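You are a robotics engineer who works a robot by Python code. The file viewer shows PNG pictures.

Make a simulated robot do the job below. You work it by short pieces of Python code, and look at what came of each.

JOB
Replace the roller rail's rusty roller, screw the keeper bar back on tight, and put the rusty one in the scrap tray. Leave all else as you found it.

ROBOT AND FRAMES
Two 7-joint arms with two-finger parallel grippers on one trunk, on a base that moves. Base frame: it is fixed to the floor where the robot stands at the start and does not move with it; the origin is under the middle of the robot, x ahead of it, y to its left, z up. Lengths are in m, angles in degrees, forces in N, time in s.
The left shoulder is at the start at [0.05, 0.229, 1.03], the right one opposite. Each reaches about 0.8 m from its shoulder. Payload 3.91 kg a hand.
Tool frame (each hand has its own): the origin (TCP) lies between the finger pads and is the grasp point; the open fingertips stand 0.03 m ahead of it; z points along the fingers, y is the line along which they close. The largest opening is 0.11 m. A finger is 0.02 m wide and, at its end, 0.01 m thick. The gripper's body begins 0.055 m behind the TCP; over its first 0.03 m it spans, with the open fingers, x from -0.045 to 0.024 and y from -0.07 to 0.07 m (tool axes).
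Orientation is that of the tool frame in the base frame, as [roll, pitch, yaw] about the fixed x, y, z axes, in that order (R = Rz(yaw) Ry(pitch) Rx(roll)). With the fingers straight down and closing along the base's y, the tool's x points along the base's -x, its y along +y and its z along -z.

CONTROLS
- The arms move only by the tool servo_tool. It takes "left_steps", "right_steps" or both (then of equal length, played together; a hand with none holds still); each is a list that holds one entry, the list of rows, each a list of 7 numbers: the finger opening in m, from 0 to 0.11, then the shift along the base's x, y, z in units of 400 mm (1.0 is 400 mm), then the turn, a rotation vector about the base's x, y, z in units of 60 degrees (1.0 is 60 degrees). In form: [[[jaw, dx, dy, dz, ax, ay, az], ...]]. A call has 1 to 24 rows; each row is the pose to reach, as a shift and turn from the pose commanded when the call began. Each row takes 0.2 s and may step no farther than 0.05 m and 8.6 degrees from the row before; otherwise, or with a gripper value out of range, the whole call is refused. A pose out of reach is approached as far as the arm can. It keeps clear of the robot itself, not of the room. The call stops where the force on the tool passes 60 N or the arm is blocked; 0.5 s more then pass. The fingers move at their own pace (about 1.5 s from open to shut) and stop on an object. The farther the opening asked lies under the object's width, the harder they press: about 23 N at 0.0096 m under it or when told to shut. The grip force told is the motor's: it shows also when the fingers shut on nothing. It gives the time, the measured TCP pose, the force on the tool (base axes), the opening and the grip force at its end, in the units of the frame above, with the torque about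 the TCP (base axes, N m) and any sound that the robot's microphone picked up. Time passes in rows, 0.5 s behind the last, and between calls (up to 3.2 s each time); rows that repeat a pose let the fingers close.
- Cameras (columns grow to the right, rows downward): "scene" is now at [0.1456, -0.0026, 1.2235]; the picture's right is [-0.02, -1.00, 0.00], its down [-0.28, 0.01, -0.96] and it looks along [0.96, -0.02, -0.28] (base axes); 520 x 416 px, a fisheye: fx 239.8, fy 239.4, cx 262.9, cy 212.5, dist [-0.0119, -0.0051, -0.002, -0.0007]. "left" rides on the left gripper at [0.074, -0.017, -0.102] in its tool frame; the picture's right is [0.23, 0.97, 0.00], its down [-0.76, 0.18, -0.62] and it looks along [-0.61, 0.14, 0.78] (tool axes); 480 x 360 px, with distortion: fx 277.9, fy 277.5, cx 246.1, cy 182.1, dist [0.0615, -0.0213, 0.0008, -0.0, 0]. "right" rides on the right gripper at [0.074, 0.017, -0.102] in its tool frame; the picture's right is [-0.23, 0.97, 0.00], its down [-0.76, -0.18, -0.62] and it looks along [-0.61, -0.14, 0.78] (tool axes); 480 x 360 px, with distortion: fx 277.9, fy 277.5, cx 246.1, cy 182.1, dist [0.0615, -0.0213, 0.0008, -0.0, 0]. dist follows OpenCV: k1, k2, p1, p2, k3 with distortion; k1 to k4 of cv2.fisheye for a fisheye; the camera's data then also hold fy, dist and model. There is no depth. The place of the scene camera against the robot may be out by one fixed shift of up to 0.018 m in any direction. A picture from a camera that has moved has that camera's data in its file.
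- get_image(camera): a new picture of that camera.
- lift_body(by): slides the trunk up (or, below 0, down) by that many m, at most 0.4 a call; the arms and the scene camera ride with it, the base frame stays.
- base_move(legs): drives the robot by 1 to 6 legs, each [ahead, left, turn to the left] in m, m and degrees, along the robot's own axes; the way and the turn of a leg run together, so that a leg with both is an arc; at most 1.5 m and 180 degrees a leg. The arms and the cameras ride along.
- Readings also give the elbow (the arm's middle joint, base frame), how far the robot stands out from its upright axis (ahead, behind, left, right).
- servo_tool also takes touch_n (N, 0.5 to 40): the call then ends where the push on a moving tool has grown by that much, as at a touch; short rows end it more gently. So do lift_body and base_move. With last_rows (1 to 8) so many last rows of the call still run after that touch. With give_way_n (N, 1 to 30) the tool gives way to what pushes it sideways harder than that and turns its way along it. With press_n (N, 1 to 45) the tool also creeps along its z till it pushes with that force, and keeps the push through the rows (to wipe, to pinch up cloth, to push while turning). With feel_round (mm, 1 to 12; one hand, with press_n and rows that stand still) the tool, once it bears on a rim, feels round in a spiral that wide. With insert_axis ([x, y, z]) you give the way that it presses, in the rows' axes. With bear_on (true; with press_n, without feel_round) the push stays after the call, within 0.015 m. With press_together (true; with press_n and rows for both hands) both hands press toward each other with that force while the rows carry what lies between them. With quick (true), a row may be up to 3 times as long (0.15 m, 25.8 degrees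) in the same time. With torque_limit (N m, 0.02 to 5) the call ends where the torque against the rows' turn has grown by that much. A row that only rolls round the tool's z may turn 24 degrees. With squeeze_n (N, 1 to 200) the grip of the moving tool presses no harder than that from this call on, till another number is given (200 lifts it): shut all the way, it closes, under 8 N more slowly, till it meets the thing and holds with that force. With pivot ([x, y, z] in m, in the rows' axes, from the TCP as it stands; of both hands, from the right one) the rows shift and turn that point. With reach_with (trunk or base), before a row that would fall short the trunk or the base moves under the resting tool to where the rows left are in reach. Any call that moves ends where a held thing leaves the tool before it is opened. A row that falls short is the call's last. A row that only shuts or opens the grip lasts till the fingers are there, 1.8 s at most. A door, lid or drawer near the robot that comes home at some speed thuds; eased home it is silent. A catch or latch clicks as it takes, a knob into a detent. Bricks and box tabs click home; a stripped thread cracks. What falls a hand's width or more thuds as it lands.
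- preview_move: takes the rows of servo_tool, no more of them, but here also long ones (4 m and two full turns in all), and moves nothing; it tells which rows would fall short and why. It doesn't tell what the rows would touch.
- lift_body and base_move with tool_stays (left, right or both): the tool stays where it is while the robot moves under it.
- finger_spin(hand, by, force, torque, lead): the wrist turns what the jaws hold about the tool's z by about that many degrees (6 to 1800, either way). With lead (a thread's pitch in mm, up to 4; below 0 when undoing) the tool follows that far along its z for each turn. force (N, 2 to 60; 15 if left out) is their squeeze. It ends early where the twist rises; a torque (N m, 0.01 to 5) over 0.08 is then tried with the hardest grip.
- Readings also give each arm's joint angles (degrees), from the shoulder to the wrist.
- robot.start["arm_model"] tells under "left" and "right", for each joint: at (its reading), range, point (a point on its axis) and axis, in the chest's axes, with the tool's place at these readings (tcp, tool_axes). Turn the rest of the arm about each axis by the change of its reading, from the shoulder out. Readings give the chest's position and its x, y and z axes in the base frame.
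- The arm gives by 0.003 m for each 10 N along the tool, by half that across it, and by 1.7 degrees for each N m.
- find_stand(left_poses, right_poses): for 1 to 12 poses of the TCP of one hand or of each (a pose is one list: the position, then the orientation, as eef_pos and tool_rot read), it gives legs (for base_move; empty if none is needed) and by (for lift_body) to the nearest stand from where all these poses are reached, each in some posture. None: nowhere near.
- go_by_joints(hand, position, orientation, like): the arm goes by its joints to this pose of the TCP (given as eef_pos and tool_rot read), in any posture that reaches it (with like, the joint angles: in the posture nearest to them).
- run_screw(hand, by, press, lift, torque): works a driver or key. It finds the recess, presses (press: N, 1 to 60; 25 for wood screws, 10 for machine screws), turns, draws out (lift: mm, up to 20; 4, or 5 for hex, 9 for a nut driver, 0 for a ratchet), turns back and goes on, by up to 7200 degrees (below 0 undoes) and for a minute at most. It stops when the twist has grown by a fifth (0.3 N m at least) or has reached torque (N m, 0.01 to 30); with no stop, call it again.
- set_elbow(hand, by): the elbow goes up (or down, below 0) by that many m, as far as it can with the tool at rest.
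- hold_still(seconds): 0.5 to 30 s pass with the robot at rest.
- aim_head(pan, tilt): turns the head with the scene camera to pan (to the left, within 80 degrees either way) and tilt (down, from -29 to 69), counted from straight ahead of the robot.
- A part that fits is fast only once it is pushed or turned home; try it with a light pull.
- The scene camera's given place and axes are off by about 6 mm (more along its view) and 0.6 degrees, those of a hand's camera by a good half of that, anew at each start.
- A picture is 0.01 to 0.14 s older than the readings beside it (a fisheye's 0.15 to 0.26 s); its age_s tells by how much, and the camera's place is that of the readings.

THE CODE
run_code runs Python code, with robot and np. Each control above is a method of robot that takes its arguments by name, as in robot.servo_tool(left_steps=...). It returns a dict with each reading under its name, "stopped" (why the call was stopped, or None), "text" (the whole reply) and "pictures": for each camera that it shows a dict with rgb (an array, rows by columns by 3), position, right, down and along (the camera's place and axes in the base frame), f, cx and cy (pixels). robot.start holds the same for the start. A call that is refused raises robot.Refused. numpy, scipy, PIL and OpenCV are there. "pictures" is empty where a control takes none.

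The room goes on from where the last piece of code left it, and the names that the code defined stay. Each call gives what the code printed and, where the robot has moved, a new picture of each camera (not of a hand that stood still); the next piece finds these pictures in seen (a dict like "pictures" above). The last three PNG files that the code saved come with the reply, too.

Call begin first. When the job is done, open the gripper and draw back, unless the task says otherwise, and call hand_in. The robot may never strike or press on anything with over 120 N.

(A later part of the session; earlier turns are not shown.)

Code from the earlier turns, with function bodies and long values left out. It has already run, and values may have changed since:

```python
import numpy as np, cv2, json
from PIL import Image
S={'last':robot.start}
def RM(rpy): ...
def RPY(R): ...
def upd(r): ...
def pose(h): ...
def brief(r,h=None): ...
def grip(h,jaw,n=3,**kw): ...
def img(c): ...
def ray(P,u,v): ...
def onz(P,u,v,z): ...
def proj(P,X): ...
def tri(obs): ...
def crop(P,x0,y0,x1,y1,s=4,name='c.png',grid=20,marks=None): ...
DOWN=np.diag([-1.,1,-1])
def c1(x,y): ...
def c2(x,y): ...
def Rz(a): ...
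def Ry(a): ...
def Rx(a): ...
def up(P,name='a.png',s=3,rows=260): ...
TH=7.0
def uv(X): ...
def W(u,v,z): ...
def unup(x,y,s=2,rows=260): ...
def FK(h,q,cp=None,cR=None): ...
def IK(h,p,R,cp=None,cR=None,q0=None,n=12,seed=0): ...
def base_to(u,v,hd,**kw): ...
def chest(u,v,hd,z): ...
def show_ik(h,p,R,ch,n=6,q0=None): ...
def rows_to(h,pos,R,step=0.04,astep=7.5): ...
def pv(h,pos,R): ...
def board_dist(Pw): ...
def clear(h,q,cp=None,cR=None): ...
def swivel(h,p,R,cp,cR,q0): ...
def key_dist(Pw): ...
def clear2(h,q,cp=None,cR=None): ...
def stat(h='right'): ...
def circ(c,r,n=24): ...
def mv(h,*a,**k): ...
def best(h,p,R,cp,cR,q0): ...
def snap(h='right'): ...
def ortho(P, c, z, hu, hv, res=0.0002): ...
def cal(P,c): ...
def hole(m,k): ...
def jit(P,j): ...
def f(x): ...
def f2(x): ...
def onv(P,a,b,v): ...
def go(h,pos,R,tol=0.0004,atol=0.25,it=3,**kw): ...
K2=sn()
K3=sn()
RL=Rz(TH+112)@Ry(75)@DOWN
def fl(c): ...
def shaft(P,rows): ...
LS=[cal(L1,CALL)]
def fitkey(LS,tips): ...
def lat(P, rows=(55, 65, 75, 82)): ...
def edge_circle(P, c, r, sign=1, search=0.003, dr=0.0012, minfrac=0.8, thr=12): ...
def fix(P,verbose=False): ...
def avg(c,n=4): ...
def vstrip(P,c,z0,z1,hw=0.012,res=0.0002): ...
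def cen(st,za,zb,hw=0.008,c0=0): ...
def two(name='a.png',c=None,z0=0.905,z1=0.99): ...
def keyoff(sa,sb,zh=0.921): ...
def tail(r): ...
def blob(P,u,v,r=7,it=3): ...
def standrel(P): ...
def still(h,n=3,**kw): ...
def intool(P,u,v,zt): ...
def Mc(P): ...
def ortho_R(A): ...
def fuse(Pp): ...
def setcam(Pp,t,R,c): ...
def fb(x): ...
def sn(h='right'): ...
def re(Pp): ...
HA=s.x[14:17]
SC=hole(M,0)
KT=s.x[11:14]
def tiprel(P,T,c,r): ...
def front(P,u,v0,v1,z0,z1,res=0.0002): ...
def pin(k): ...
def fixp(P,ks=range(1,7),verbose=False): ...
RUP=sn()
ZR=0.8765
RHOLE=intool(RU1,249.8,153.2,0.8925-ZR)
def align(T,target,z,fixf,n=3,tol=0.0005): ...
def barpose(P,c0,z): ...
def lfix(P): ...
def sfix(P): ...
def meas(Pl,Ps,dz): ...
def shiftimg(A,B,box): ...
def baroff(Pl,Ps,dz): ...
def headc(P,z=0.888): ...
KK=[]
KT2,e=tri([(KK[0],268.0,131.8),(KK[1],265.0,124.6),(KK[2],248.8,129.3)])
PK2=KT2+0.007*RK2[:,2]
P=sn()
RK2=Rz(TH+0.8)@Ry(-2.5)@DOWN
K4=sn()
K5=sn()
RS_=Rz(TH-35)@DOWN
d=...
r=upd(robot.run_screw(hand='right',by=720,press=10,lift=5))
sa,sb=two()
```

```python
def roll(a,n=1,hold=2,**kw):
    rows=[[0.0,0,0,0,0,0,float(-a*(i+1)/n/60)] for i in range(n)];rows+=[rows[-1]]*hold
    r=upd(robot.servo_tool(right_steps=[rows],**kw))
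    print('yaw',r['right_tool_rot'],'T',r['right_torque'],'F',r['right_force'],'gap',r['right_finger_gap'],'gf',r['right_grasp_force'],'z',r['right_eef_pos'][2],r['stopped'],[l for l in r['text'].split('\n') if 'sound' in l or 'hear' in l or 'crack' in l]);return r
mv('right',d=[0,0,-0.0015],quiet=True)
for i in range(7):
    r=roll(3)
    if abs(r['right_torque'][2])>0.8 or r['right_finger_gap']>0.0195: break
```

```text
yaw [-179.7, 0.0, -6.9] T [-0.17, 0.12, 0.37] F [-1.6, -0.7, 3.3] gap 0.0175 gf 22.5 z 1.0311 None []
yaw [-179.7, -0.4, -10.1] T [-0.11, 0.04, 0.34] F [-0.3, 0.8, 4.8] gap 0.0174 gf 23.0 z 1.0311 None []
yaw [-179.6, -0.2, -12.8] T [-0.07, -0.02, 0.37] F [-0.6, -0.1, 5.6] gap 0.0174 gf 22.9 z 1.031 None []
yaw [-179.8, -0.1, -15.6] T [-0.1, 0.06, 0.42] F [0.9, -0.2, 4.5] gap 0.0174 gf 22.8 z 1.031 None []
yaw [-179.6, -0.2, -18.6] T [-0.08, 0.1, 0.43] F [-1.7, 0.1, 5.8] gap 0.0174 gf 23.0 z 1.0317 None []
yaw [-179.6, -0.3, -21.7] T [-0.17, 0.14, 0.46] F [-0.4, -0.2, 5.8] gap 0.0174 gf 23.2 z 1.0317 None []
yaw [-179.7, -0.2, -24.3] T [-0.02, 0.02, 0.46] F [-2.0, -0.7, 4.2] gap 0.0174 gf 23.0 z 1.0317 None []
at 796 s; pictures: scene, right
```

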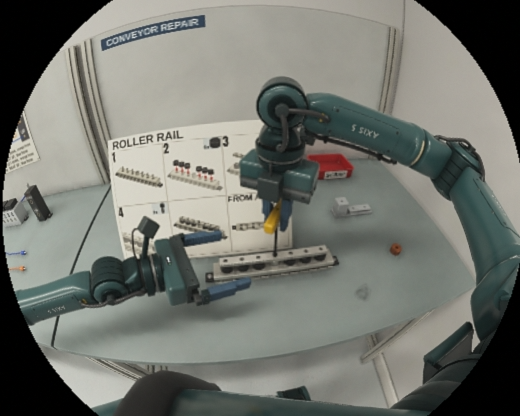

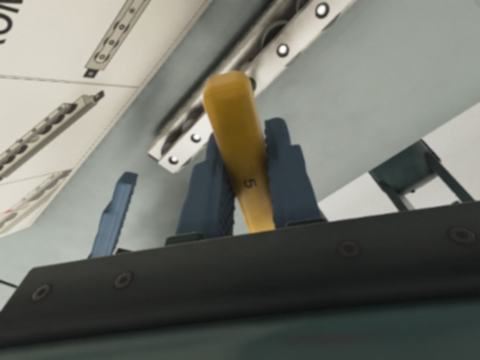

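```python
roll(-1.5)
r=mv('right',d=[0,0,0.028],step=0.004,touch_n=8)
mv('right',R=Rz(TH-120)@DOWN,quiet=True,astep=8.4)
upd(robot.hold_still(seconds=0.5));N1=avg('left',6)
mv('right',R=Rz(TH-30)@DOWN,quiet=True,astep=8.4)
upd(robot.hold_still(seconds=0.5));N0=avg('left',6)
def headshift(A,B):
    h=shiftimg(A,B,(234,91,254,111));refs=np.array([shiftimg(A,B,b) for b in [(130,20,200,70),(215,119,235,135),(249,79,267,92),(193,145,214,163)]])
    return h,refs
for n,A,B in [('orig30-orig120',LS[0],LS[1]),('orig30-orig50',LS[0],LS[2]),('orig30-now30',LS[0],N0),('orig120-now120',LS[1],N1),('now-now',N0,N1)]:
    h,refs=headshift(A,B);print(n,h.round(2),refs.round(2).tolist())
Image.fromarray(np.hstack([cv2.resize(P['rgb'][88:114,230:258],None,fx=12,fy=12,interpolation=cv2.INTER_CUBIC) for P in (LS[0],N0,LS[1],N1)])).save('a.png')
```

```text
yaw [-179.7, -0.2, -23.7] T [-0.05, 0.06, 0.19] F [-3.4, -0.2, 5.7] gap 0.0174 gf 23.1 z 1.0317 None []
right pos [0.6678, -0.2331, 1.0318] rot [-179.8, -0.1, -23.5] F [-0.6, -0.2, -2.1] T [-0.04, 0.04, 0.17] gap 0.0172 gf 23.3
STOPPED stopped in row 3 (right hand): the force on the tool changed by as much as was asked; the commanded pose now lies on the row's line, as far along as the tool got
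   right joints allow a turn about the tool's z of: [60.0, -280.0] | stopped in row 3 (right hand): the force on the tool changed by as much as was asked; the commanded pose now lies on the row's line, as far along as the tool got
orig30-orig120 [-0.04 -0.08] [[-0.11999999731779099, -0.07000000029802322], [-0.11999999731779099, 0.03999999910593033], [-0.10000000149011612, 0.05999999865889549], [-0.05999999865889549, -0.05000000074505806]]
orig30-orig50 [-0.05 -0.12] [[-0.10000000149011612, -0.019999999552965164], [-0.07000000029802322, 0.019999999552965164], [-0.14000000059604645, 0.029999999329447746], [-0.09000000357627869, 0.009999999776482582]]
Traceback (most recent call last):
  File "code100", line 12, in <module>
    h,refs=headshift(A,B);print(n,h.round(2),refs.round(2).tolist())
           ~~~~~~~~~^^^^^
  File "code100", line 9, in headshift
    h=shiftimg(A,B,(234,91,254,111));refs=np.array([shiftimg(A,B,b) for b in [(130,20,200,70),(215,119,235,135),(249,79,267,92),(193,145,214,163)]])
                                                    ~~~~~~~~^^^^^^^
  File "code85", line 16, in shiftimg
    w=np.eye(2,3,dtype=np.float32);cv2.findTransformECC(a,b,w,cv2.MOTION_TRANSLATION,(3,50,1e-4),None,1);return w[:,2]
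                                   ~~~~~~~~~~~~~~~~~~~~^^^^^^^^^^^^^^^^^^^^^^^^^^^^^^^^^^^^^^^^^^^^^^^^^
cv2.error: OpenCV(4.12.0) /io/opencv/modules/video/src/ecc.cpp:574: error: (-7:Iterations do not converge) NaN encountered. in function 'findTransformECC'
at 804 s; pictures: scene, right
```

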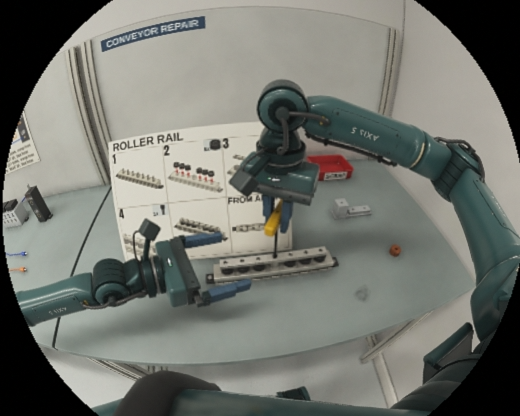

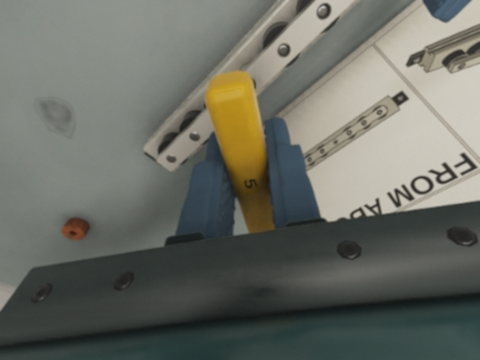

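```python
brief(S['last'],'right');stat()
sa,sb=two();d=keyoff(sa,sb)
Image.fromarray(np.hstack([cv2.resize(P['rgb'][85:114,230:258],None,fx=12,fy=12,interpolation=cv2.INTER_CUBIC) for P in (LS[0],N1,N0)])).save('b.png')
```

```text
right pos [0.669, -0.2341, 1.0327] rot [179.8, 0.0, 157.1] F [0.2, 0.0, -0.1] T [0.08, -0.12, 0.02] gap 0.0172 gf 22.8
  tcp [ 0.6355 -0.3139  1.0327] q [86.7, 39.4, -76.3, 110.0, -88.5, 101.5, -72.2] elb [ 0.555 -0.598  1.161] clear [0.223 0.249] chest z 1.1706
  head 0.37 shaft [1.11 0.93 1.01 1.04] slope deg -0.1
  head 0.23 shaft [0.18 0.13 0.15 0.1 ] slope deg -0.1
  tip offset uv mm [-0.78  0.18  0.  ]
at 805 s; pictures: scene, a.png, b.png
```

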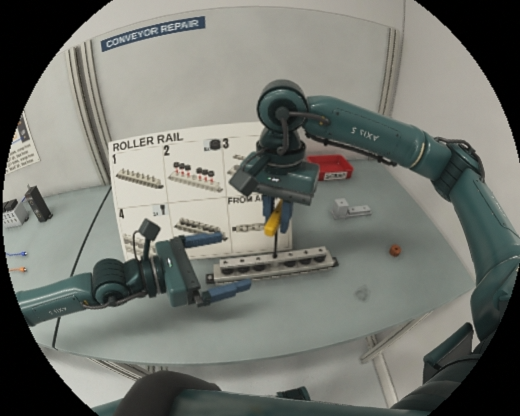

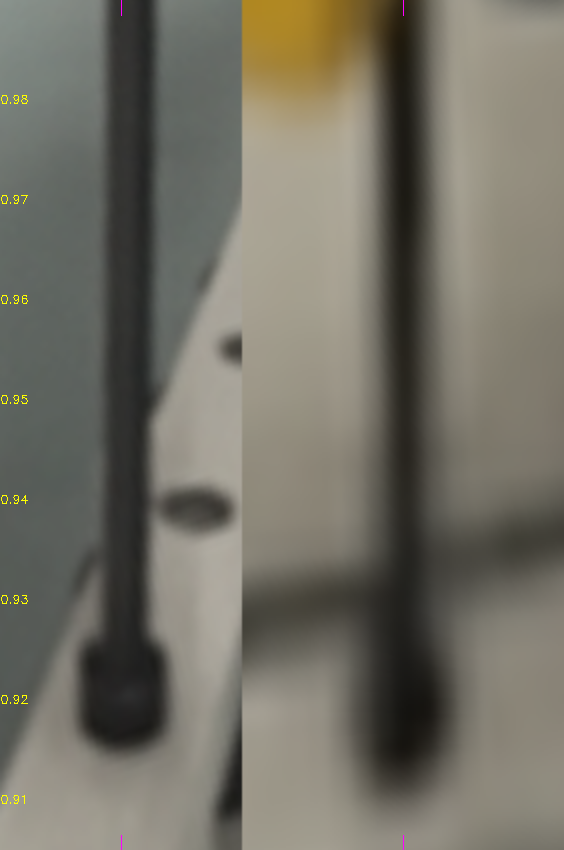

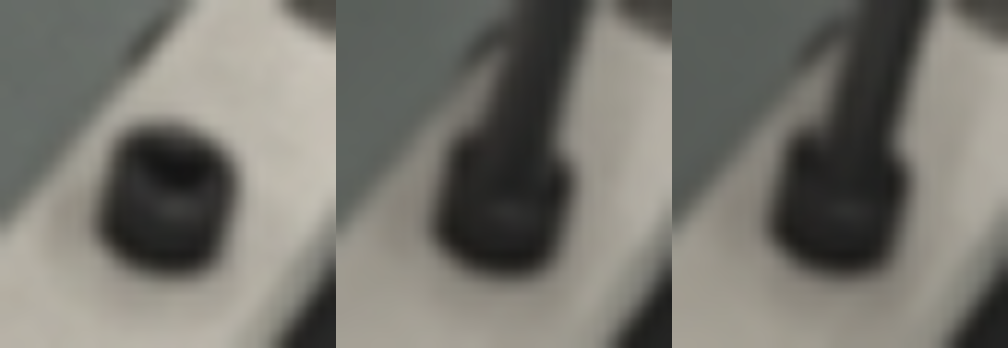

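```python
PIN=pose('right')
r=mv('right',d=[0,0,0.026],step=0.003,touch_n=12)
def toprow(P):
    # subpixel row of the head's upper outline, against the bar's hole 3 and the board as references
    g=P['rgb'].astype(float).mean(2);out=[]
    for x in range(242,247):
        l=g[91:99,x];hi=l[:2].mean();t=hi*0.62;i=np.argmax(l<t);out.append(91+i-1+(l[i-1]-t)/(l[i-1]-l[i]))
    return np.mean(out)
def hh(P):
    s=shiftimg(LS[0],P,(130,20,200,70));h=shiftimg(LS[0],P,(234,91,254,111));return 'top %.3f  ecc %.3f  ref %.3f'%(toprow(P)-s[1],h[1]-s[1],s[1])
if not r['stopped']:
    upd(robot.hold_still(seconds=0.5));NA=avg('left',6)
    for n,Pp in [('orig',LS[0]),('orig',LS[1]),('orig',LS[2]),('slack',NA)]: print(n,hh(Pp))
```

```text
right pos [0.6675, -0.2349, 1.0572] rot [-180.0, 0.0, 157.3] F [0.3, 0.6, 0.4] T [-0.02, 0.01, 0.01] gap 0.0172 gf 22.9
   right joints allow a turn about the tool's z of: [240.0, -100.0]
orig top 95.183  ecc 0.000  ref -0.000
orig top 95.261  ecc -0.008  ref -0.071
orig top 95.270  ecc -0.099  ref -0.017
slack top 95.252  ecc 0.025  ref -0.105
at 808 s; pictures: scene, right
```

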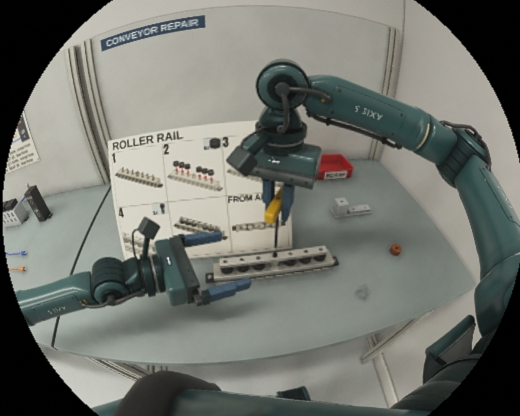

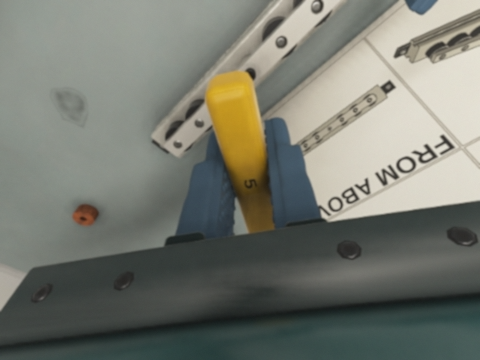

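```python
mv('right',d=[0,0,-0.016],quiet=True,step=0.006)
for i in range(3):
    sa,sb=two();d=keyoff(sa,sb)
    if np.linalg.norm(d)<0.0006: break
    mv('right',d=-d*0.8,quiet=True)
r=mv('right',d=[0,0,-0.014],step=0.001,touch_n=5)
sa,sb=two();print(pose('right')[0][2])
```

```text
head 0.29 shaft [0.76 0.58 0.65 0.59] slope deg -0.2
  head 0.19 shaft [ 0.08  0.07  0.07 -0.14] slope deg -0.4
  tip offset uv mm [-0.54  0.05  0.  ]
right pos [0.6688, -0.2339, 1.0309] rot [-180.0, 0.1, 157.3] F [0.7, 0.0, 0.8] T [-0.01, -0.08, -0.03] gap 0.0172 gf 22.3
STOPPED stopped in row 14 (right hand): the force on the tool changed by as much as was asked; the commanded pose now lies on the row's line, as far along as the tool got
   right joints allow a turn about the tool's z of: [240.0, -100.0] | stopped in row 14 (right hand): the force on the tool changed by as much as was asked; the commanded pose now lies on the row's line, as far along as the tool got
1.0309
at 813 s; pictures: scene, right, a.png
```

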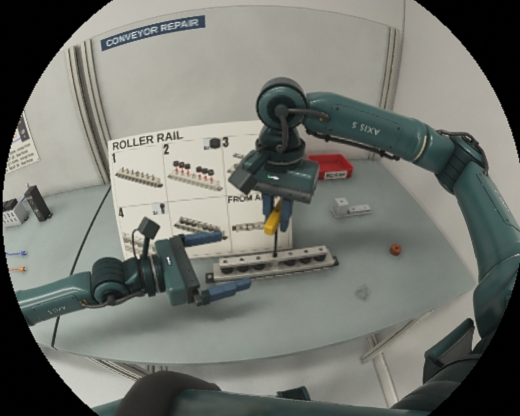

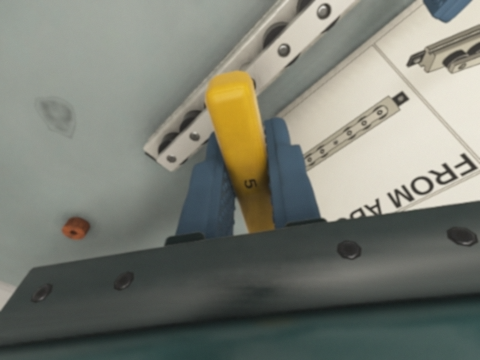

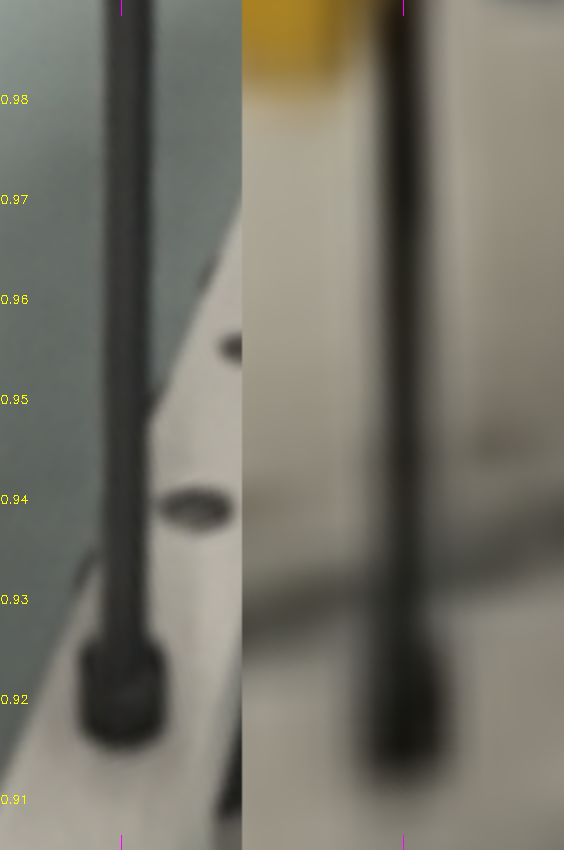

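```python
mv('right',d=[0,0,-0.0015],quiet=True)
LOG=[]
for i in range(16):
    r=roll(12,n=3,hold=1);LOG.append((12*(i+1),r['right_torque'][2]))
    if r['stopped'] or abs(r['right_torque'][2])>0.55 or r['right_finger_gap']>0.0195 or r['right_eef_pos'][2]>1.034: break
stat()
```

```text
yaw [179.8, -0.3, 145.0] T [0.11, -0.15, 0.01] F [1.1, 0.6, 2.6] gap 0.0172 gf 23.5 z 1.0324 None []
yaw [-180.0, -0.3, 132.9] T [0.01, -0.04, 0.02] F [1.1, 0.2, 3.6] gap 0.0172 gf 23.3 z 1.0323 None []
yaw [180.0, -0.3, 121.2] T [-0.03, -0.07, 0.03] F [-0.5, 0.2, 3.1] gap 0.0172 gf 23.1 z 1.0323 None []
yaw [-179.8, -0.1, 109.0] T [0.04, -0.07, 0.1] F [0.1, -0.7, 3.1] gap 0.0172 gf 22.6 z 1.0315 None []
yaw [-180.0, -0.2, 97.1] T [0.03, -0.01, 0.1] F [1.4, -1.1, 5.8] gap 0.0172 gf 23.5 z 1.0315 None []
yaw [180.0, -0.3, 85.3] T [0.02, -0.05, 0.14] F [0.8, 0.0, 2.6] gap 0.0172 gf 22.6 z 1.0315 None []
yaw [-179.9, -0.3, 73.3] T [-0.02, -0.01, 0.15] F [0.4, 0.1, 5.1] gap 0.0172 gf 23.4 z 1.0315 None []
yaw [-179.7, -0.1, 61.2] T [-0.02, 0.01, 0.14] F [0.9, 0.2, 2.8] gap 0.0172 gf 23.1 z 1.0315 None []
yaw [-179.8, -0.3, 49.3] T [0.03, 0.02, 0.23] F [-0.3, -0.4, 3.7] gap 0.0172 gf 23.0 z 1.0315 None []
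yaw [-179.8, -0.4, 37.3] T [-0.15, 0.0, 0.26] F [0.4, -0.5, 3.7] gap 0.0172 gf 22.7 z 1.0315 None []
yaw [-179.8, -0.4, 25.2] T [-0.01, -0.07, 0.24] F [0.8, -0.1, 7.3] gap 0.0172 gf 23.3 z 1.0306 None []
yaw [-179.8, -0.3, 13.7] T [-0.08, 0.06, 0.32] F [1.3, 1.3, 3.1] gap 0.0172 gf 22.8 z 1.0306 None []
yaw [-179.8, -0.3, 1.8] T [0.01, 0.05, 0.43] F [-1.3, -0.2, 3.7] gap 0.0172 gf 22.9 z 1.0306 None []
yaw [-179.7, -0.4, -10.5] T [-0.06, 0.12, 0.46] F [-0.3, 0.5, 6.2] gap 0.0177 gf 23.0 z 1.0306 None []
yaw [-179.7, -0.3, -22.0] T [-0.06, -0.02, 0.47] F [-2.6, -0.9, 4.0] gap 0.0177 gf 23.2 z 1.0305 None []
yaw [-179.9, -0.3, -34.1] T [-0.04, 0.01, 0.51] F [-2.4, -0.4, 4.7] gap 0.0177 gf 22.7 z 1.0305 None []
  tcp [ 0.6345 -0.3137  1.0305] q [91.9, 39.9, -83.0, 109.9, -86.1, 97.2, 119.1] elb [ 0.554 -0.6    1.183] clear [0.223 0.261] chest z 1.172
at 829 s; pictures: scene, right
```

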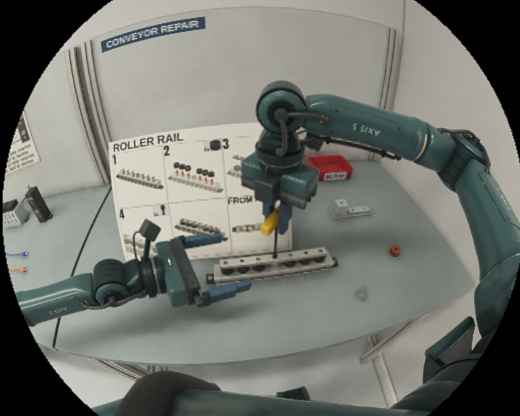

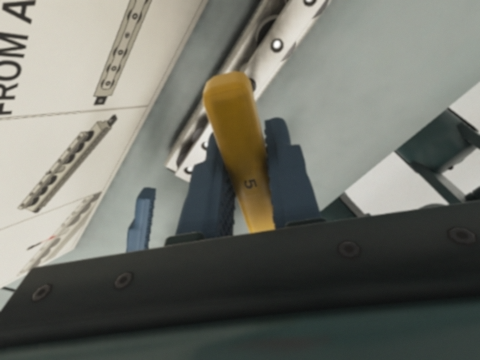

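```python
for i in range(7):
    r=roll(6,n=2,hold=2)
    if r['stopped'] or abs(r['right_torque'][2])>0.68 or r['right_finger_gap']>0.0188 or r['right_eef_pos'][2]>1.034: break
stat();P=sn();crop(P,150,30,320,230,4,'a.png',10)
```

```text
yaw [-179.8, -0.3, -40.1] T [-0.03, 0.21, 0.5] F [0.2, -1.1, 3.6] gap 0.0177 gf 23.1 z 1.0305 None []
yaw [-179.8, -0.1, -46.1] T [-0.04, 0.0, 0.58] F [-3.2, 0.9, 3.4] gap 0.0177 gf 23.0 z 1.0305 None []
yaw [-179.6, -0.2, -51.9] T [-0.06, -0.01, 0.57] F [0.8, 1.7, 3.8] gap 0.0177 gf 23.5 z 1.0305 None []
yaw [-179.8, 0.0, -58.0] T [-0.02, -0.01, 0.58] F [0.7, 1.9, 3.1] gap 0.0176 gf 22.9 z 1.0304 None []
yaw [-179.7, -0.1, -63.9] T [-0.04, 0.02, 0.58] F [-1.4, 0.9, 3.3] gap 0.0178 gf 23.0 z 1.0304 None []
yaw [-179.8, 0.1, -69.4] T [0.0, 0.09, 0.72] F [0.8, 1.9, 3.3] gap 0.0197 gf 23.3 z 1.0303 None []
  tcp [ 0.6347 -0.3127  1.0303] q [92.0, 40.0, -83.1, 110.0, -86.0, 97.0, 154.4] elb [ 0.555 -0.599  1.183] clear [0.223 0.261] chest z 1.1719
at 835 s; pictures: scene, right, a.png
```

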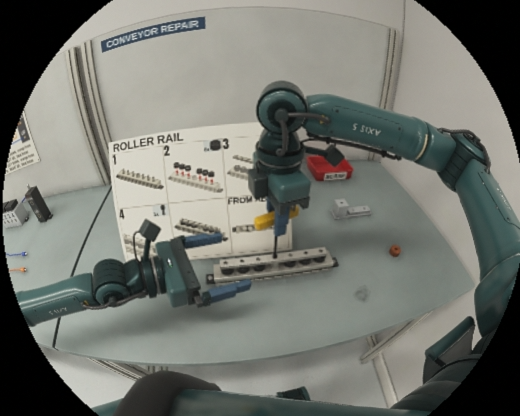

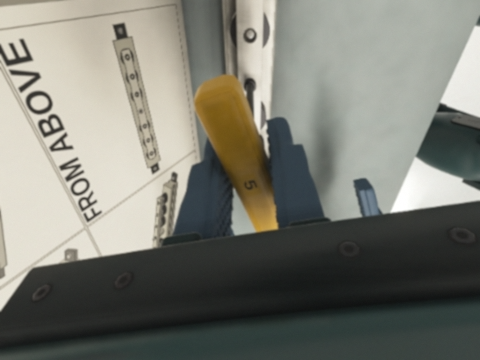

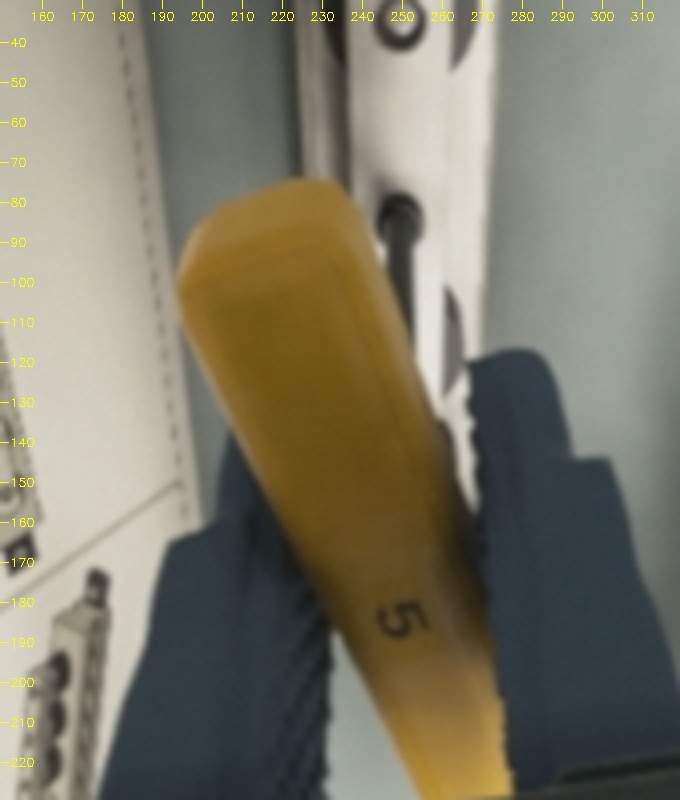

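```python
for i in range(10):
    r=roll(-1.2)
    if r['right_torque'][2]<0.06: break
r=mv('right',d=[0,0,0.026],step=0.002,touch_n=14)
print('z',pose('right')[0][2])
P=sn();crop(P,150,30,320,230,4,'b.png',10,marks=[(249.7,182.3)])
sa,sb=two()
```

```text
yaw [-179.8, -0.1, -69.2] T [-0.04, 0.09, 0.47] F [0.5, 0.7, 3.1] gap 0.0197 gf 23.2 z 1.0303 None []
yaw [-179.6, 0.1, -68.2] T [-0.01, 0.02, 0.36] F [0.1, 1.0, 2.7] gap 0.0195 gf 22.9 z 1.0314 None []
yaw [-179.7, -0.1, -67.0] T [-0.03, 0.07, 0.35] F [1.1, -0.4, 3.4] gap 0.0186 gf 23.5 z 1.0313 None []
yaw [-179.7, -0.1, -66.1] T [-0.03, 0.03, 0.33] F [0.3, -0.7, 3.2] gap 0.0186 gf 23.7 z 1.0313 None []
yaw [-179.7, 0.1, -64.6] T [0.0, 0.14, 0.29] F [-0.2, -0.6, 3.3] gap 0.0181 gf 22.7 z 1.0312 None []
yaw [-179.8, -0.1, -63.4] T [-0.07, -0.01, 0.32] F [0.8, -0.4, 2.8] gap 0.0174 gf 23.2 z 1.0312 None []
yaw [-179.7, 0.0, -62.6] T [-0.04, 0.05, 0.1] F [-0.3, -0.4, 3.2] gap 0.0174 gf 22.8 z 1.0297 None []
yaw [-179.6, 0.1, -61.6] T [0.0, 0.04, 0.03] F [0.7, 0.3, 3.1] gap 0.0171 gf 23.1 z 1.0297 None []
right pos [0.6689, -0.2349, 1.0557] rot [-179.7, 0.0, -61.5] F [-0.8, 0.1, 0.3] T [0.02, 0.02, -0.02] gap 0.0171 gf 23.2
   right joints allow a turn about the tool's z of: [20.0, -310.0]
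z 1.0557
at 845 s; pictures: scene, right, b.png, a.png
```

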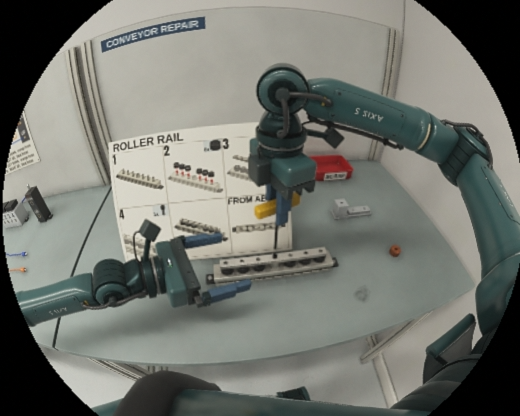

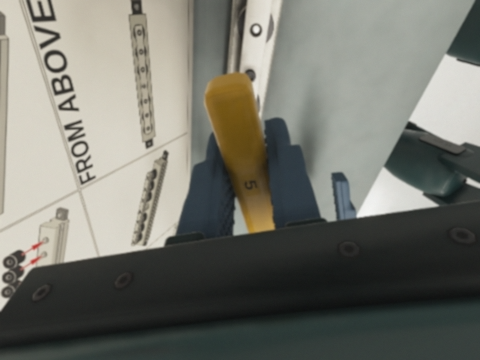

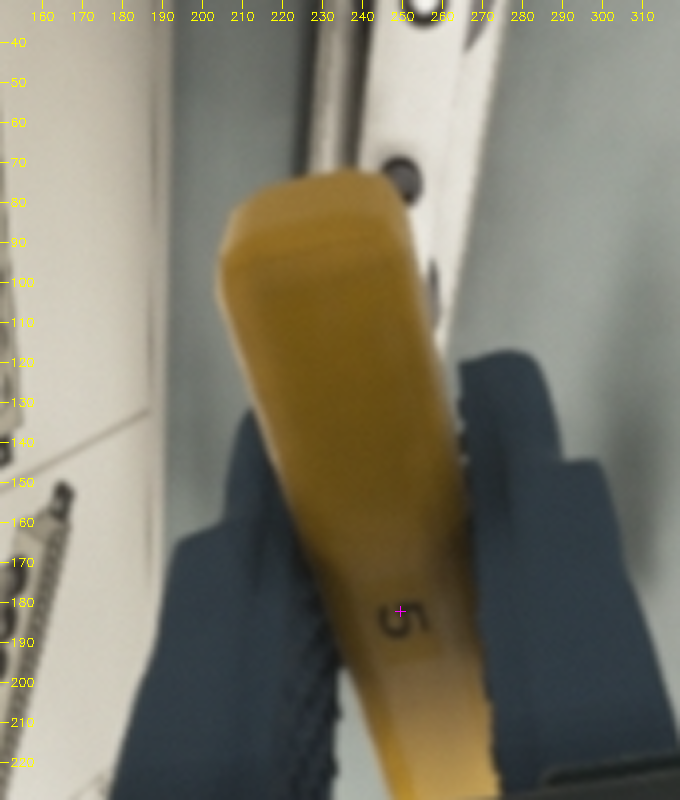

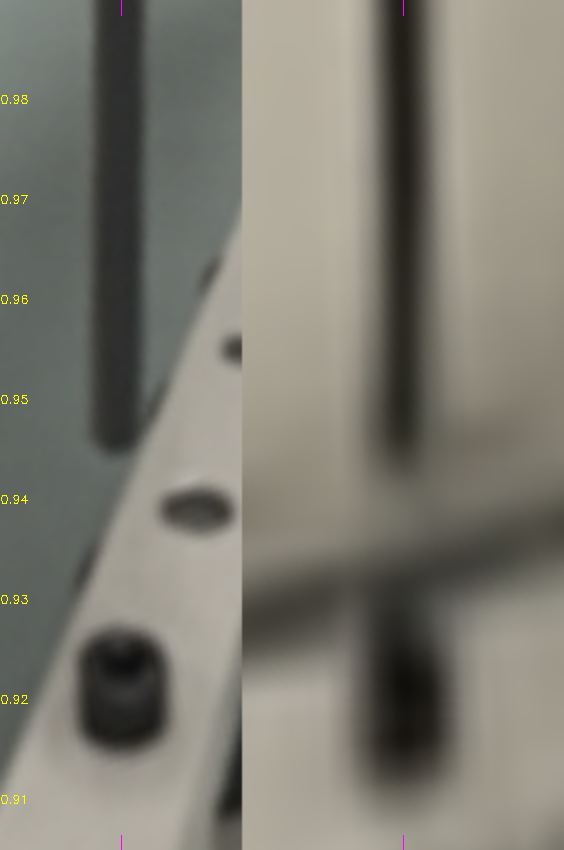

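```python
NB=avg('left',6);print('tight',hh(NB))
mv('right',d=[0,0,0.02],quiet=True,step=0.012)
mv('right',W(0.63,-0.36,1.08),Rz(TH-130)@DOWN,quiet=True,step=0.03,astep=8.4)
mv('right',W(0.70,-0.46,1.08),Rz(TH-30)@DOWN,quiet=True,step=0.03,astep=8.4);stat()
RK3=Rz(TH+0.8)@Ry(-1.0)@DOWN
ZH=HA[2];ZK=0.907;TIP=np.array([-0.0003,0.0,0.1105])
for Pp in (re(K3),K5): x=standrel(Pp);print('ref',uv(x[0])*1000,x[1])
KHOLE=W(0.7998,-0.5303,ZK)
mv('right',KHOLE+[0,0,0.04]-RK3@TIP,RK3,quiet=True,step=0.025)
mv('right',KHOLE+[0,0,0.015]-RK3@TIP,RK3,quiet=True,step=0.01)
P=sn();x=standrel(P);print('rel',uv(x[0])*1000,x[1],S['last']['right_tool_rot'])
```

```text
tight top 95.397  ecc 0.036  ref -0.078
  tcp [ 0.6991 -0.4608  1.0804] q [90.7, 55.7, -73.4, 98.2, -87.5, 106.8, -99.4] elb [ 0.506 -0.668  1.183] clear [0.217 0.27 ] chest z 1.1737
ref [ 0.3915 -1.2915  0.    ] 0.03612520882440917
ref [ 0.0268 -0.444   0.    ] 0.017484655741593413
rel [0.0868 0.5621 0.    ] 0.015558823748071937 [179.7, 0.9, -172.6]
at 856 s; pictures: scene, right
```

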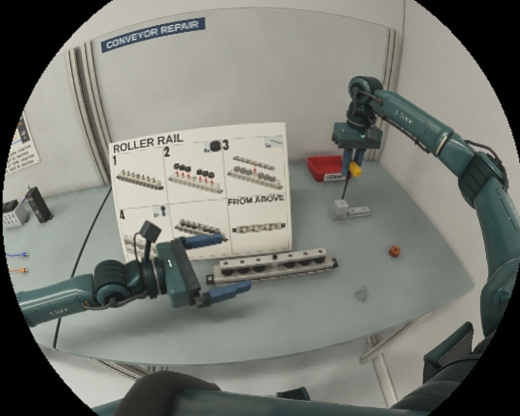

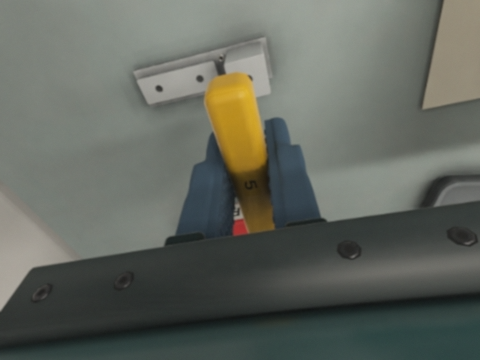

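```python
r=mv('right',d=W(-0.0004,-0.0006,0)+0.026*RK3[:,2],step=0.002,touch_n=4)
z=pose('right')[0][2];print(z)
if r['stopped'] and z>1.012:
    r=still('right',press_n=4,feel_round=3)
else:
    r=mv('right',d=0.034*RK3[:,2],step=0.002,touch_n=5)
print(uv(pose('right')[0]))
```

```text
right pos [0.8564, -0.4283, 1.0177] rot [179.7, 0.9, -172.6] F [0.0, 0.3, 0.9] T [0.01, -0.04, 0.0] gap 0.0171 gf 23.2
STOPPED stopped in row 10 (right hand): the force on the tool changed by as much as was asked; the commanded pose now lies on the row's line, as far along as the tool got
   right joints allow a turn about the tool's z of: [320.0, -10.0] | stopped in row 10 (right hand): the force on the tool changed by as much as was asked; the commanded pose now lies on the row's line, as far along as the tool got
1.0177
right pos [0.8577, -0.4289, 0.9789] rot [179.3, 0.5, -172.5] F [-0.6, -0.4, 1.3] T [-0.01, 0.05, -0.05] gap 0.0171 gf 23.2
STOPPED stopped in row 3 (right hand): it sank and bears again, or is held from two sides; the commanded pose is now the measured one
   right joints allow a turn about the tool's z of: [330.0, -10.0] | the right tool went since the first touch: [0.0022, -0.0021, -0.0399] | stopped in row 3 (right hand): it sank and bears again, or is held from two sides; the commanded pose is now the measured one
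[ 0.799  -0.5302  0.9789]
at 867 s; pictures: scene, right
```

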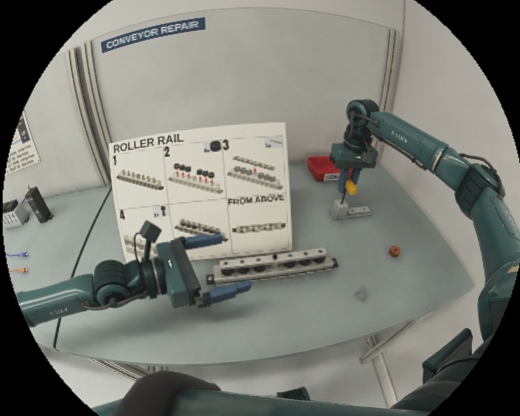

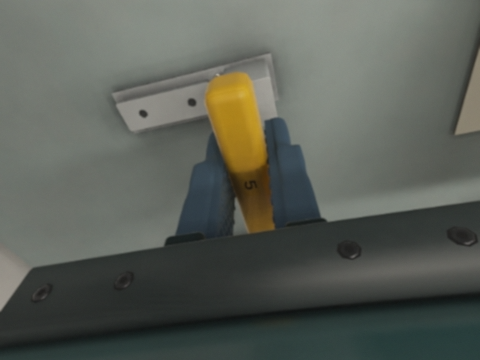

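```python
grip('right',0.045,n=3)
mv('right',d=[0,0,0.07],quiet=True,step=0.02)
KB=sn();crop(KB,130,20,330,220,3,'b.png',10)
mv('left',W(0.55,-0.13,1.03),RL,quiet=True,step=0.025)
mv('left',W(0.50,0.02,1.12),Rz(TH+90)@Ry(10)@DOWN,quiet=True,astep=8.4)
mv('left',W(0.47,0.06,1.12),Rz(TH+20)@DOWN,quiet=True,astep=8.4)
RU=RUP['tcp']+RUP['R']@RHOLE;print(uv(RU))
RT=Rz(TH-10)@Ry(-20)@DOWN
mv('right',W(0.66,-0.60,1.05),Rz(TH-10)@Ry(-10)@DOWN,quiet=True,step=0.03,jaw=0.048)
tip=np.array([RU[0],RU[1],0.8665])
mv('right',tip-0.08*RT[:,2],RT,quiet=True,step=0.02);stat()
P=sn();crop(P,170,50,340,200,5,'a.png',10,marks=proj(P,[RU]))
```

```text
right pos [0.856, -0.4295, 0.9778] rot [179.4, 0.5, -172.5] F [0.2, -0.3, 0.6] T [0.01, -0.01, 0.02] gap 0.0455 gf 0.1
   right joints allow a turn about the tool's z of: [330.0, -10.0]
[ 0.6342 -0.6327  0.8767]
  tcp [ 0.606  -0.6281  0.9416] q [69.0, 100.9, -82.6, 125.7, -110.0, 62.7, -131.4] elb [ 0.285 -0.76   1.19 ] clear [0.347 0.259] chest z 1.1728
at 881 s; pictures: scene, right, left, b.png, a.png
```

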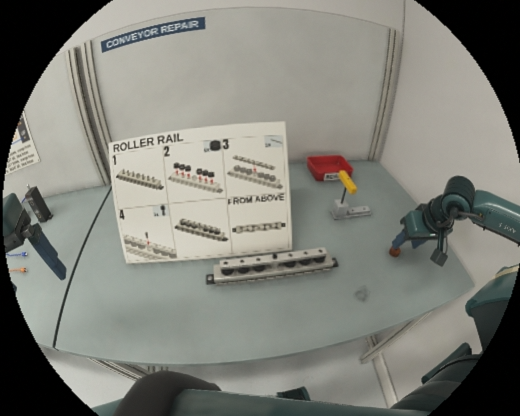

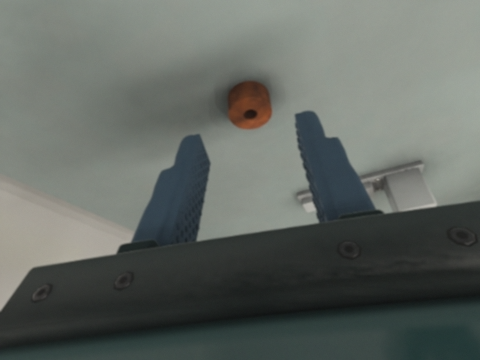

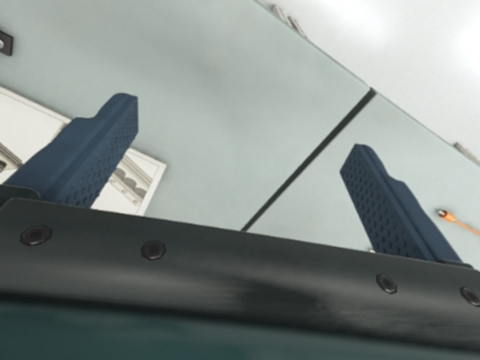

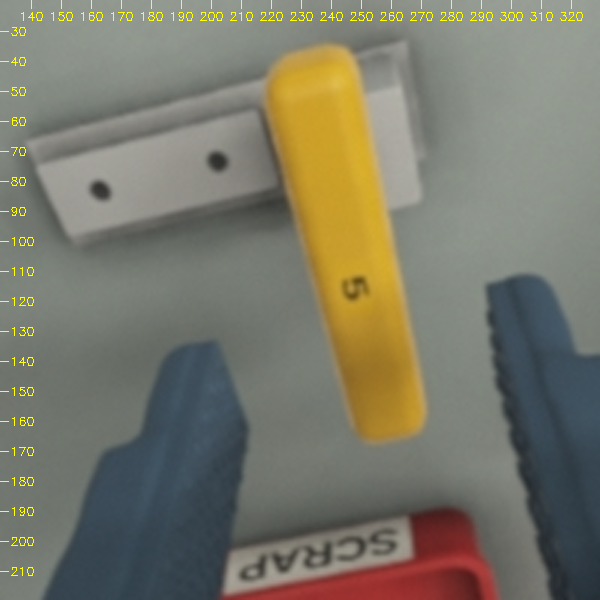

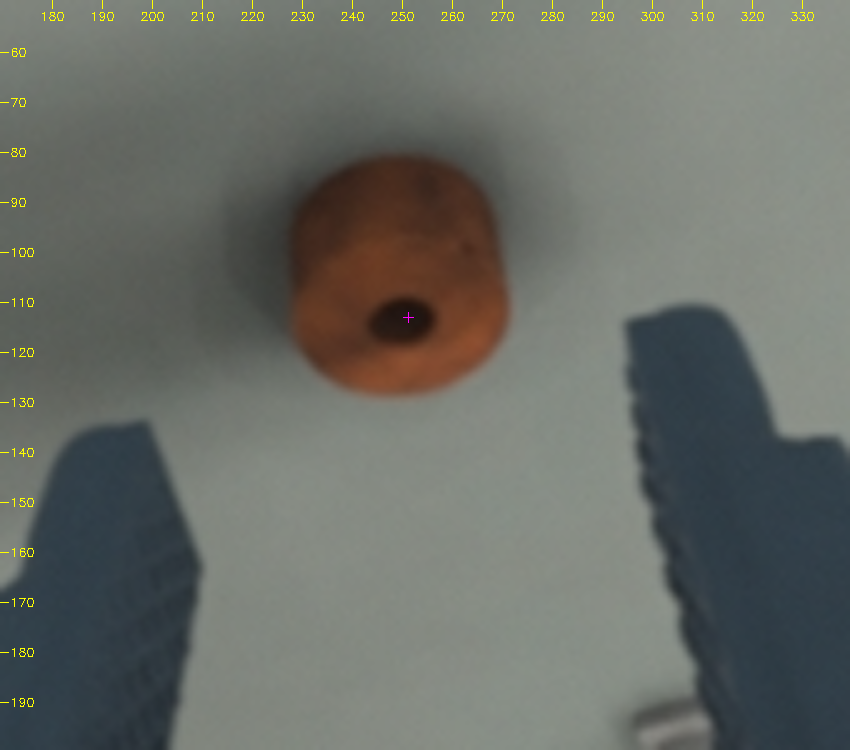

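```python
X=onz(P,249.8,113.8,ZR);tip=np.array([X[0],X[1],0.871])+0.005*RT[:,2]
r=mv('right',tip-0.03*RT[:,2],RT,step=0.004,touch_n=4)
grip('right',0.0,n=3)
GZ2=pose('right')[0][2]
mv('right',d=[0,0,0.05],quiet=True,step=0.012)
mv('right',W(0.65,-0.52,1.11),Rz(TH-10)@Ry(-20)@DOWN,quiet=True,step=0.03);stat()
r=upd(robot.lift_body(by=0.06));stat();print(r['stands out'],r['right_finger_gap'])
cp,cR=chest(0.245,-0.35,40,1.20)
for z in (1.05,0.90):
    e,q,m=best('right',W(1.02,-0.59,z),Rz(TH-5)@Ry(-20)@DOWN,cp,cR,np.array(S['last']['right_joint angles']));print(round(e,1),q.round(0),m,clear2('right',q,cp,cR),uv(FK('right',q,cp,cR)[2][3]))
```

```text
right pos [0.7009, -0.5507, 0.8948] rot [179.9, 20.1, 177.0] F [-0.5, -0.2, 0.3] T [-0.02, -0.01, 0.01] gap 0.0483 gf 0.0
   right joints allow a turn about the tool's z of: [300.0, -40.0]
right pos [0.701, -0.5507, 0.895] rot [179.9, 20.1, 177.0] F [0.1, -0.2, 0.3] T [-0.02, 0.01, 0.0] gap 0.0278 gf 22.5
   right joints allow a turn about the tool's z of: [300.0, -40.0]
  tcp [ 0.6528 -0.5199  1.1082] q [84.2, 74.4, -60.5, 121.3, -97.1, 102.6, -119.2] elb [ 0.42  -0.727  1.177] clear [0.327 0.33 ] chest z 1.176
  tcp [ 0.6529 -0.5208  1.168 ] q [84.2, 74.6, -60.8, 121.5, -97.1, 102.3, -119.3] elb [ 0.418 -0.727  1.236] clear [0.359 0.382] chest z 1.2365
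[0.436, 0.295, 0.572, 0.591] 0.0278
0.0 [  77.   82.  -68.   66. -105.   80. -151.] 35.38645094887248 (np.float64(0.25835892647924574), np.float64(0.24304043154280697)) [ 0.6744 -0.6856  1.1928]
0.0 [  59.   78.  -75.   61.  -99.   56. -148.] 58.59854379806706 (np.float64(0.24261919697799864), np.float64(0.14284278930302163)) [ 0.6803 -0.6738  1.161 ]
at 890 s; pictures: scene, right, left
```

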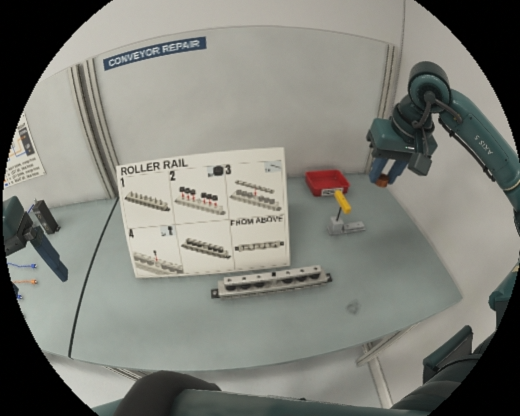

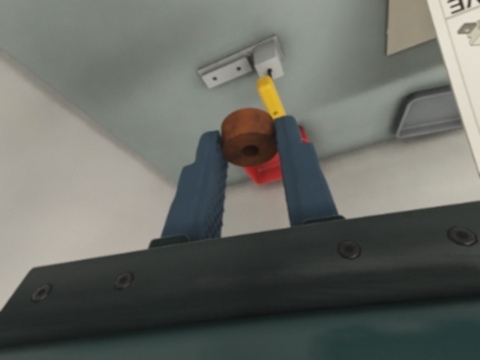

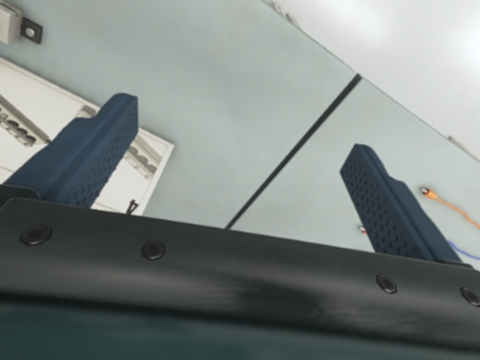

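```python
mv('right',W(0.63,-0.54,1.215),Rz(TH-15)@Ry(-22)@DOWN,quiet=True,step=0.02);stat()
r=upd(robot.base_move(legs=[[0,0,33]]));print(r['stopped']);stat()
r=base_to(0.24,-0.35,40.5);stat()
RD=Rz(TH-5)@Ry(-20)@DOWN
mv('right',W(0.84,-0.56,1.17),RD,quiet=True,step=0.03);stat()
r=upd(robot.lift_body(by=-0.035))
mv('right',W(0.985,-0.59,1.02),RD,quiet=True,step=0.025);stat()
r=upd(robot.aim_head(pan=-45,tilt=35))
P=sn();up(P,'a.png',2)
```

```text
tcp [ 0.63   -0.5397  1.2149] q [89.3, 77.0, -56.0, 122.7, -92.8, 109.1, -115.8] elb [ 0.408 -0.735  1.246] clear [0.413 0.428] chest z 1.2364
None
  tcp [ 0.7294 -0.2516  1.2143] q [89.3, 77.0, -56.1, 122.6, -92.9, 109.1, -115.8] elb [ 0.65  -0.541  1.247] clear [0.262 0.27 ] chest z 1.2364
base [ 0.239  -0.3513] 41.1 None [0.412, 0.295, 0.572, 0.595]
  tcp [ 0.7671 -0.3735  1.2147] q [89.2, 77.0, -56.1, 122.6, -92.9, 109.1, -115.8] elb [ 0.69  -0.657  1.247] clear [0.281 0.291] chest z 1.2366
  tcp [ 0.8415 -0.5609  1.1707] q [82.7, 105.2, -62.6, 112.5, -96.8, 96.2, -128.1] elb [ 0.579 -0.76   1.255] clear [0.294 0.34 ] chest z 1.2361
  tcp [ 0.9862 -0.5913  1.0183] q [72.4, 89.4, -73.3, 76.7, -101.4, 72.6, -144.9] elb [ 0.647 -0.709  1.202] clear [0.241 0.224] chest z 1.2032
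at 902 s; pictures: scene, right, left, a.png
```

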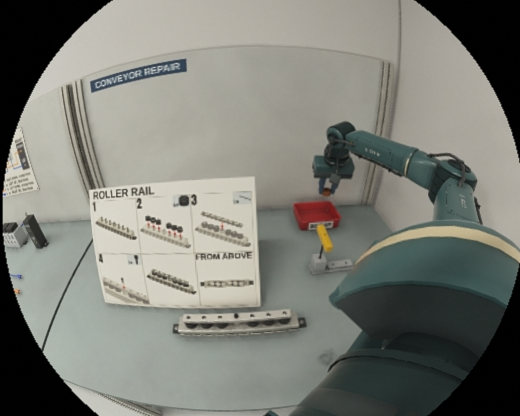

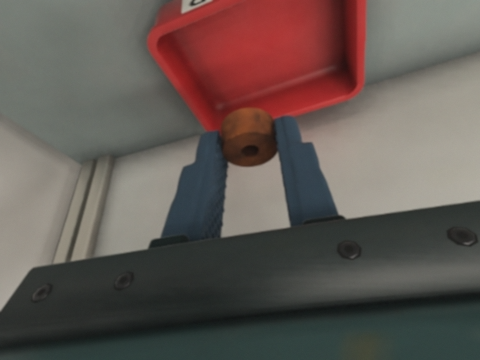

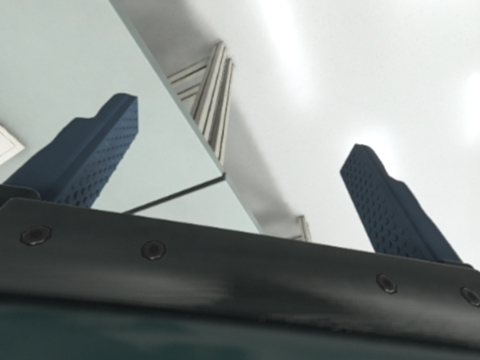

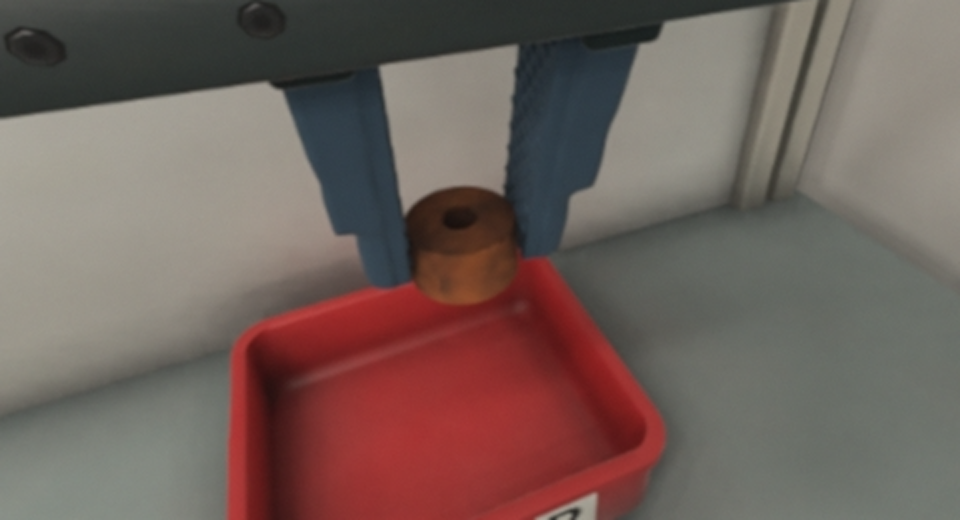

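```python
for n,q in dict(BL=(242,338),BR=(535,257),FR=(660,440)).items(): print(n,uv(onz(P,*unup(*q),0.895)))
for n,q in dict(fBL=(285,388),fBR=(523,305)).items(): print(n,uv(onz(P,*unup(*q),0.865)))
mv('right',W(1.02,-0.585,0.955),RD,quiet=True,step=0.015);stat()
r=mv('right',W(1.022,-0.585,0.915),RD,step=0.004,touch_n=4)
if not r['stopped']: r=mv('right',d=[0,0,-0.024],step=0.0015,touch_n=3)
print(pose('right')[0][2],GZ2);stat()
```

```text
BL [ 1.0779 -0.5097  0.895 ]
BR [ 1.0774 -0.6495  0.895 ]
FR [ 0.9772 -0.6528  0.895 ]
fBL [ 1.0699 -0.521   0.865 ]
fBR [ 1.0764 -0.642   0.865 ]
  tcp [ 1.0197 -0.5852  0.956 ] q [67.1, 80.8, -75.7, 63.2, -99.3, 63.5, -148.9] elb [ 0.675 -0.679  1.184] clear [0.237 0.179] chest z 1.2032
right pos [1.087, -0.4561, 0.9139] rot [-179.9, 19.8, -177.6] F [-0.1, -0.5, -0.9] T [0.03, -0.02, 0.01] gap 0.0278 gf 22.5
   right joints allow a turn about the tool's z of: [320.0, -20.0]
right pos [1.086, -0.4556, 0.898] rot [-179.9, 19.8, -177.6] F [0.2, -0.2, 0.4] T [-0.01, -0.03, -0.02] gap 0.0277 gf 23.1
STOPPED stopped in row 14 (right hand): the force on the tool changed by as much as was asked; the commanded pose now lies on the row's line, as far along as the tool got
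   right joints allow a turn about the tool's z of: [320.0, -20.0] | stopped in row 14 (right hand): the force on the tool changed by as much as was asked; the commanded pose now lies on the row's line, as far along as the tool got
0.898 0.895
  tcp [ 1.0224 -0.5846  0.898 ] q [61.0, 76.8, -77.7, 57.9, -97.3, 55.5, -149.8] elb [ 0.685 -0.665  1.164] clear [0.237 0.14 ] chest z 1.2031
at 910 s; pictures: scene, right
```

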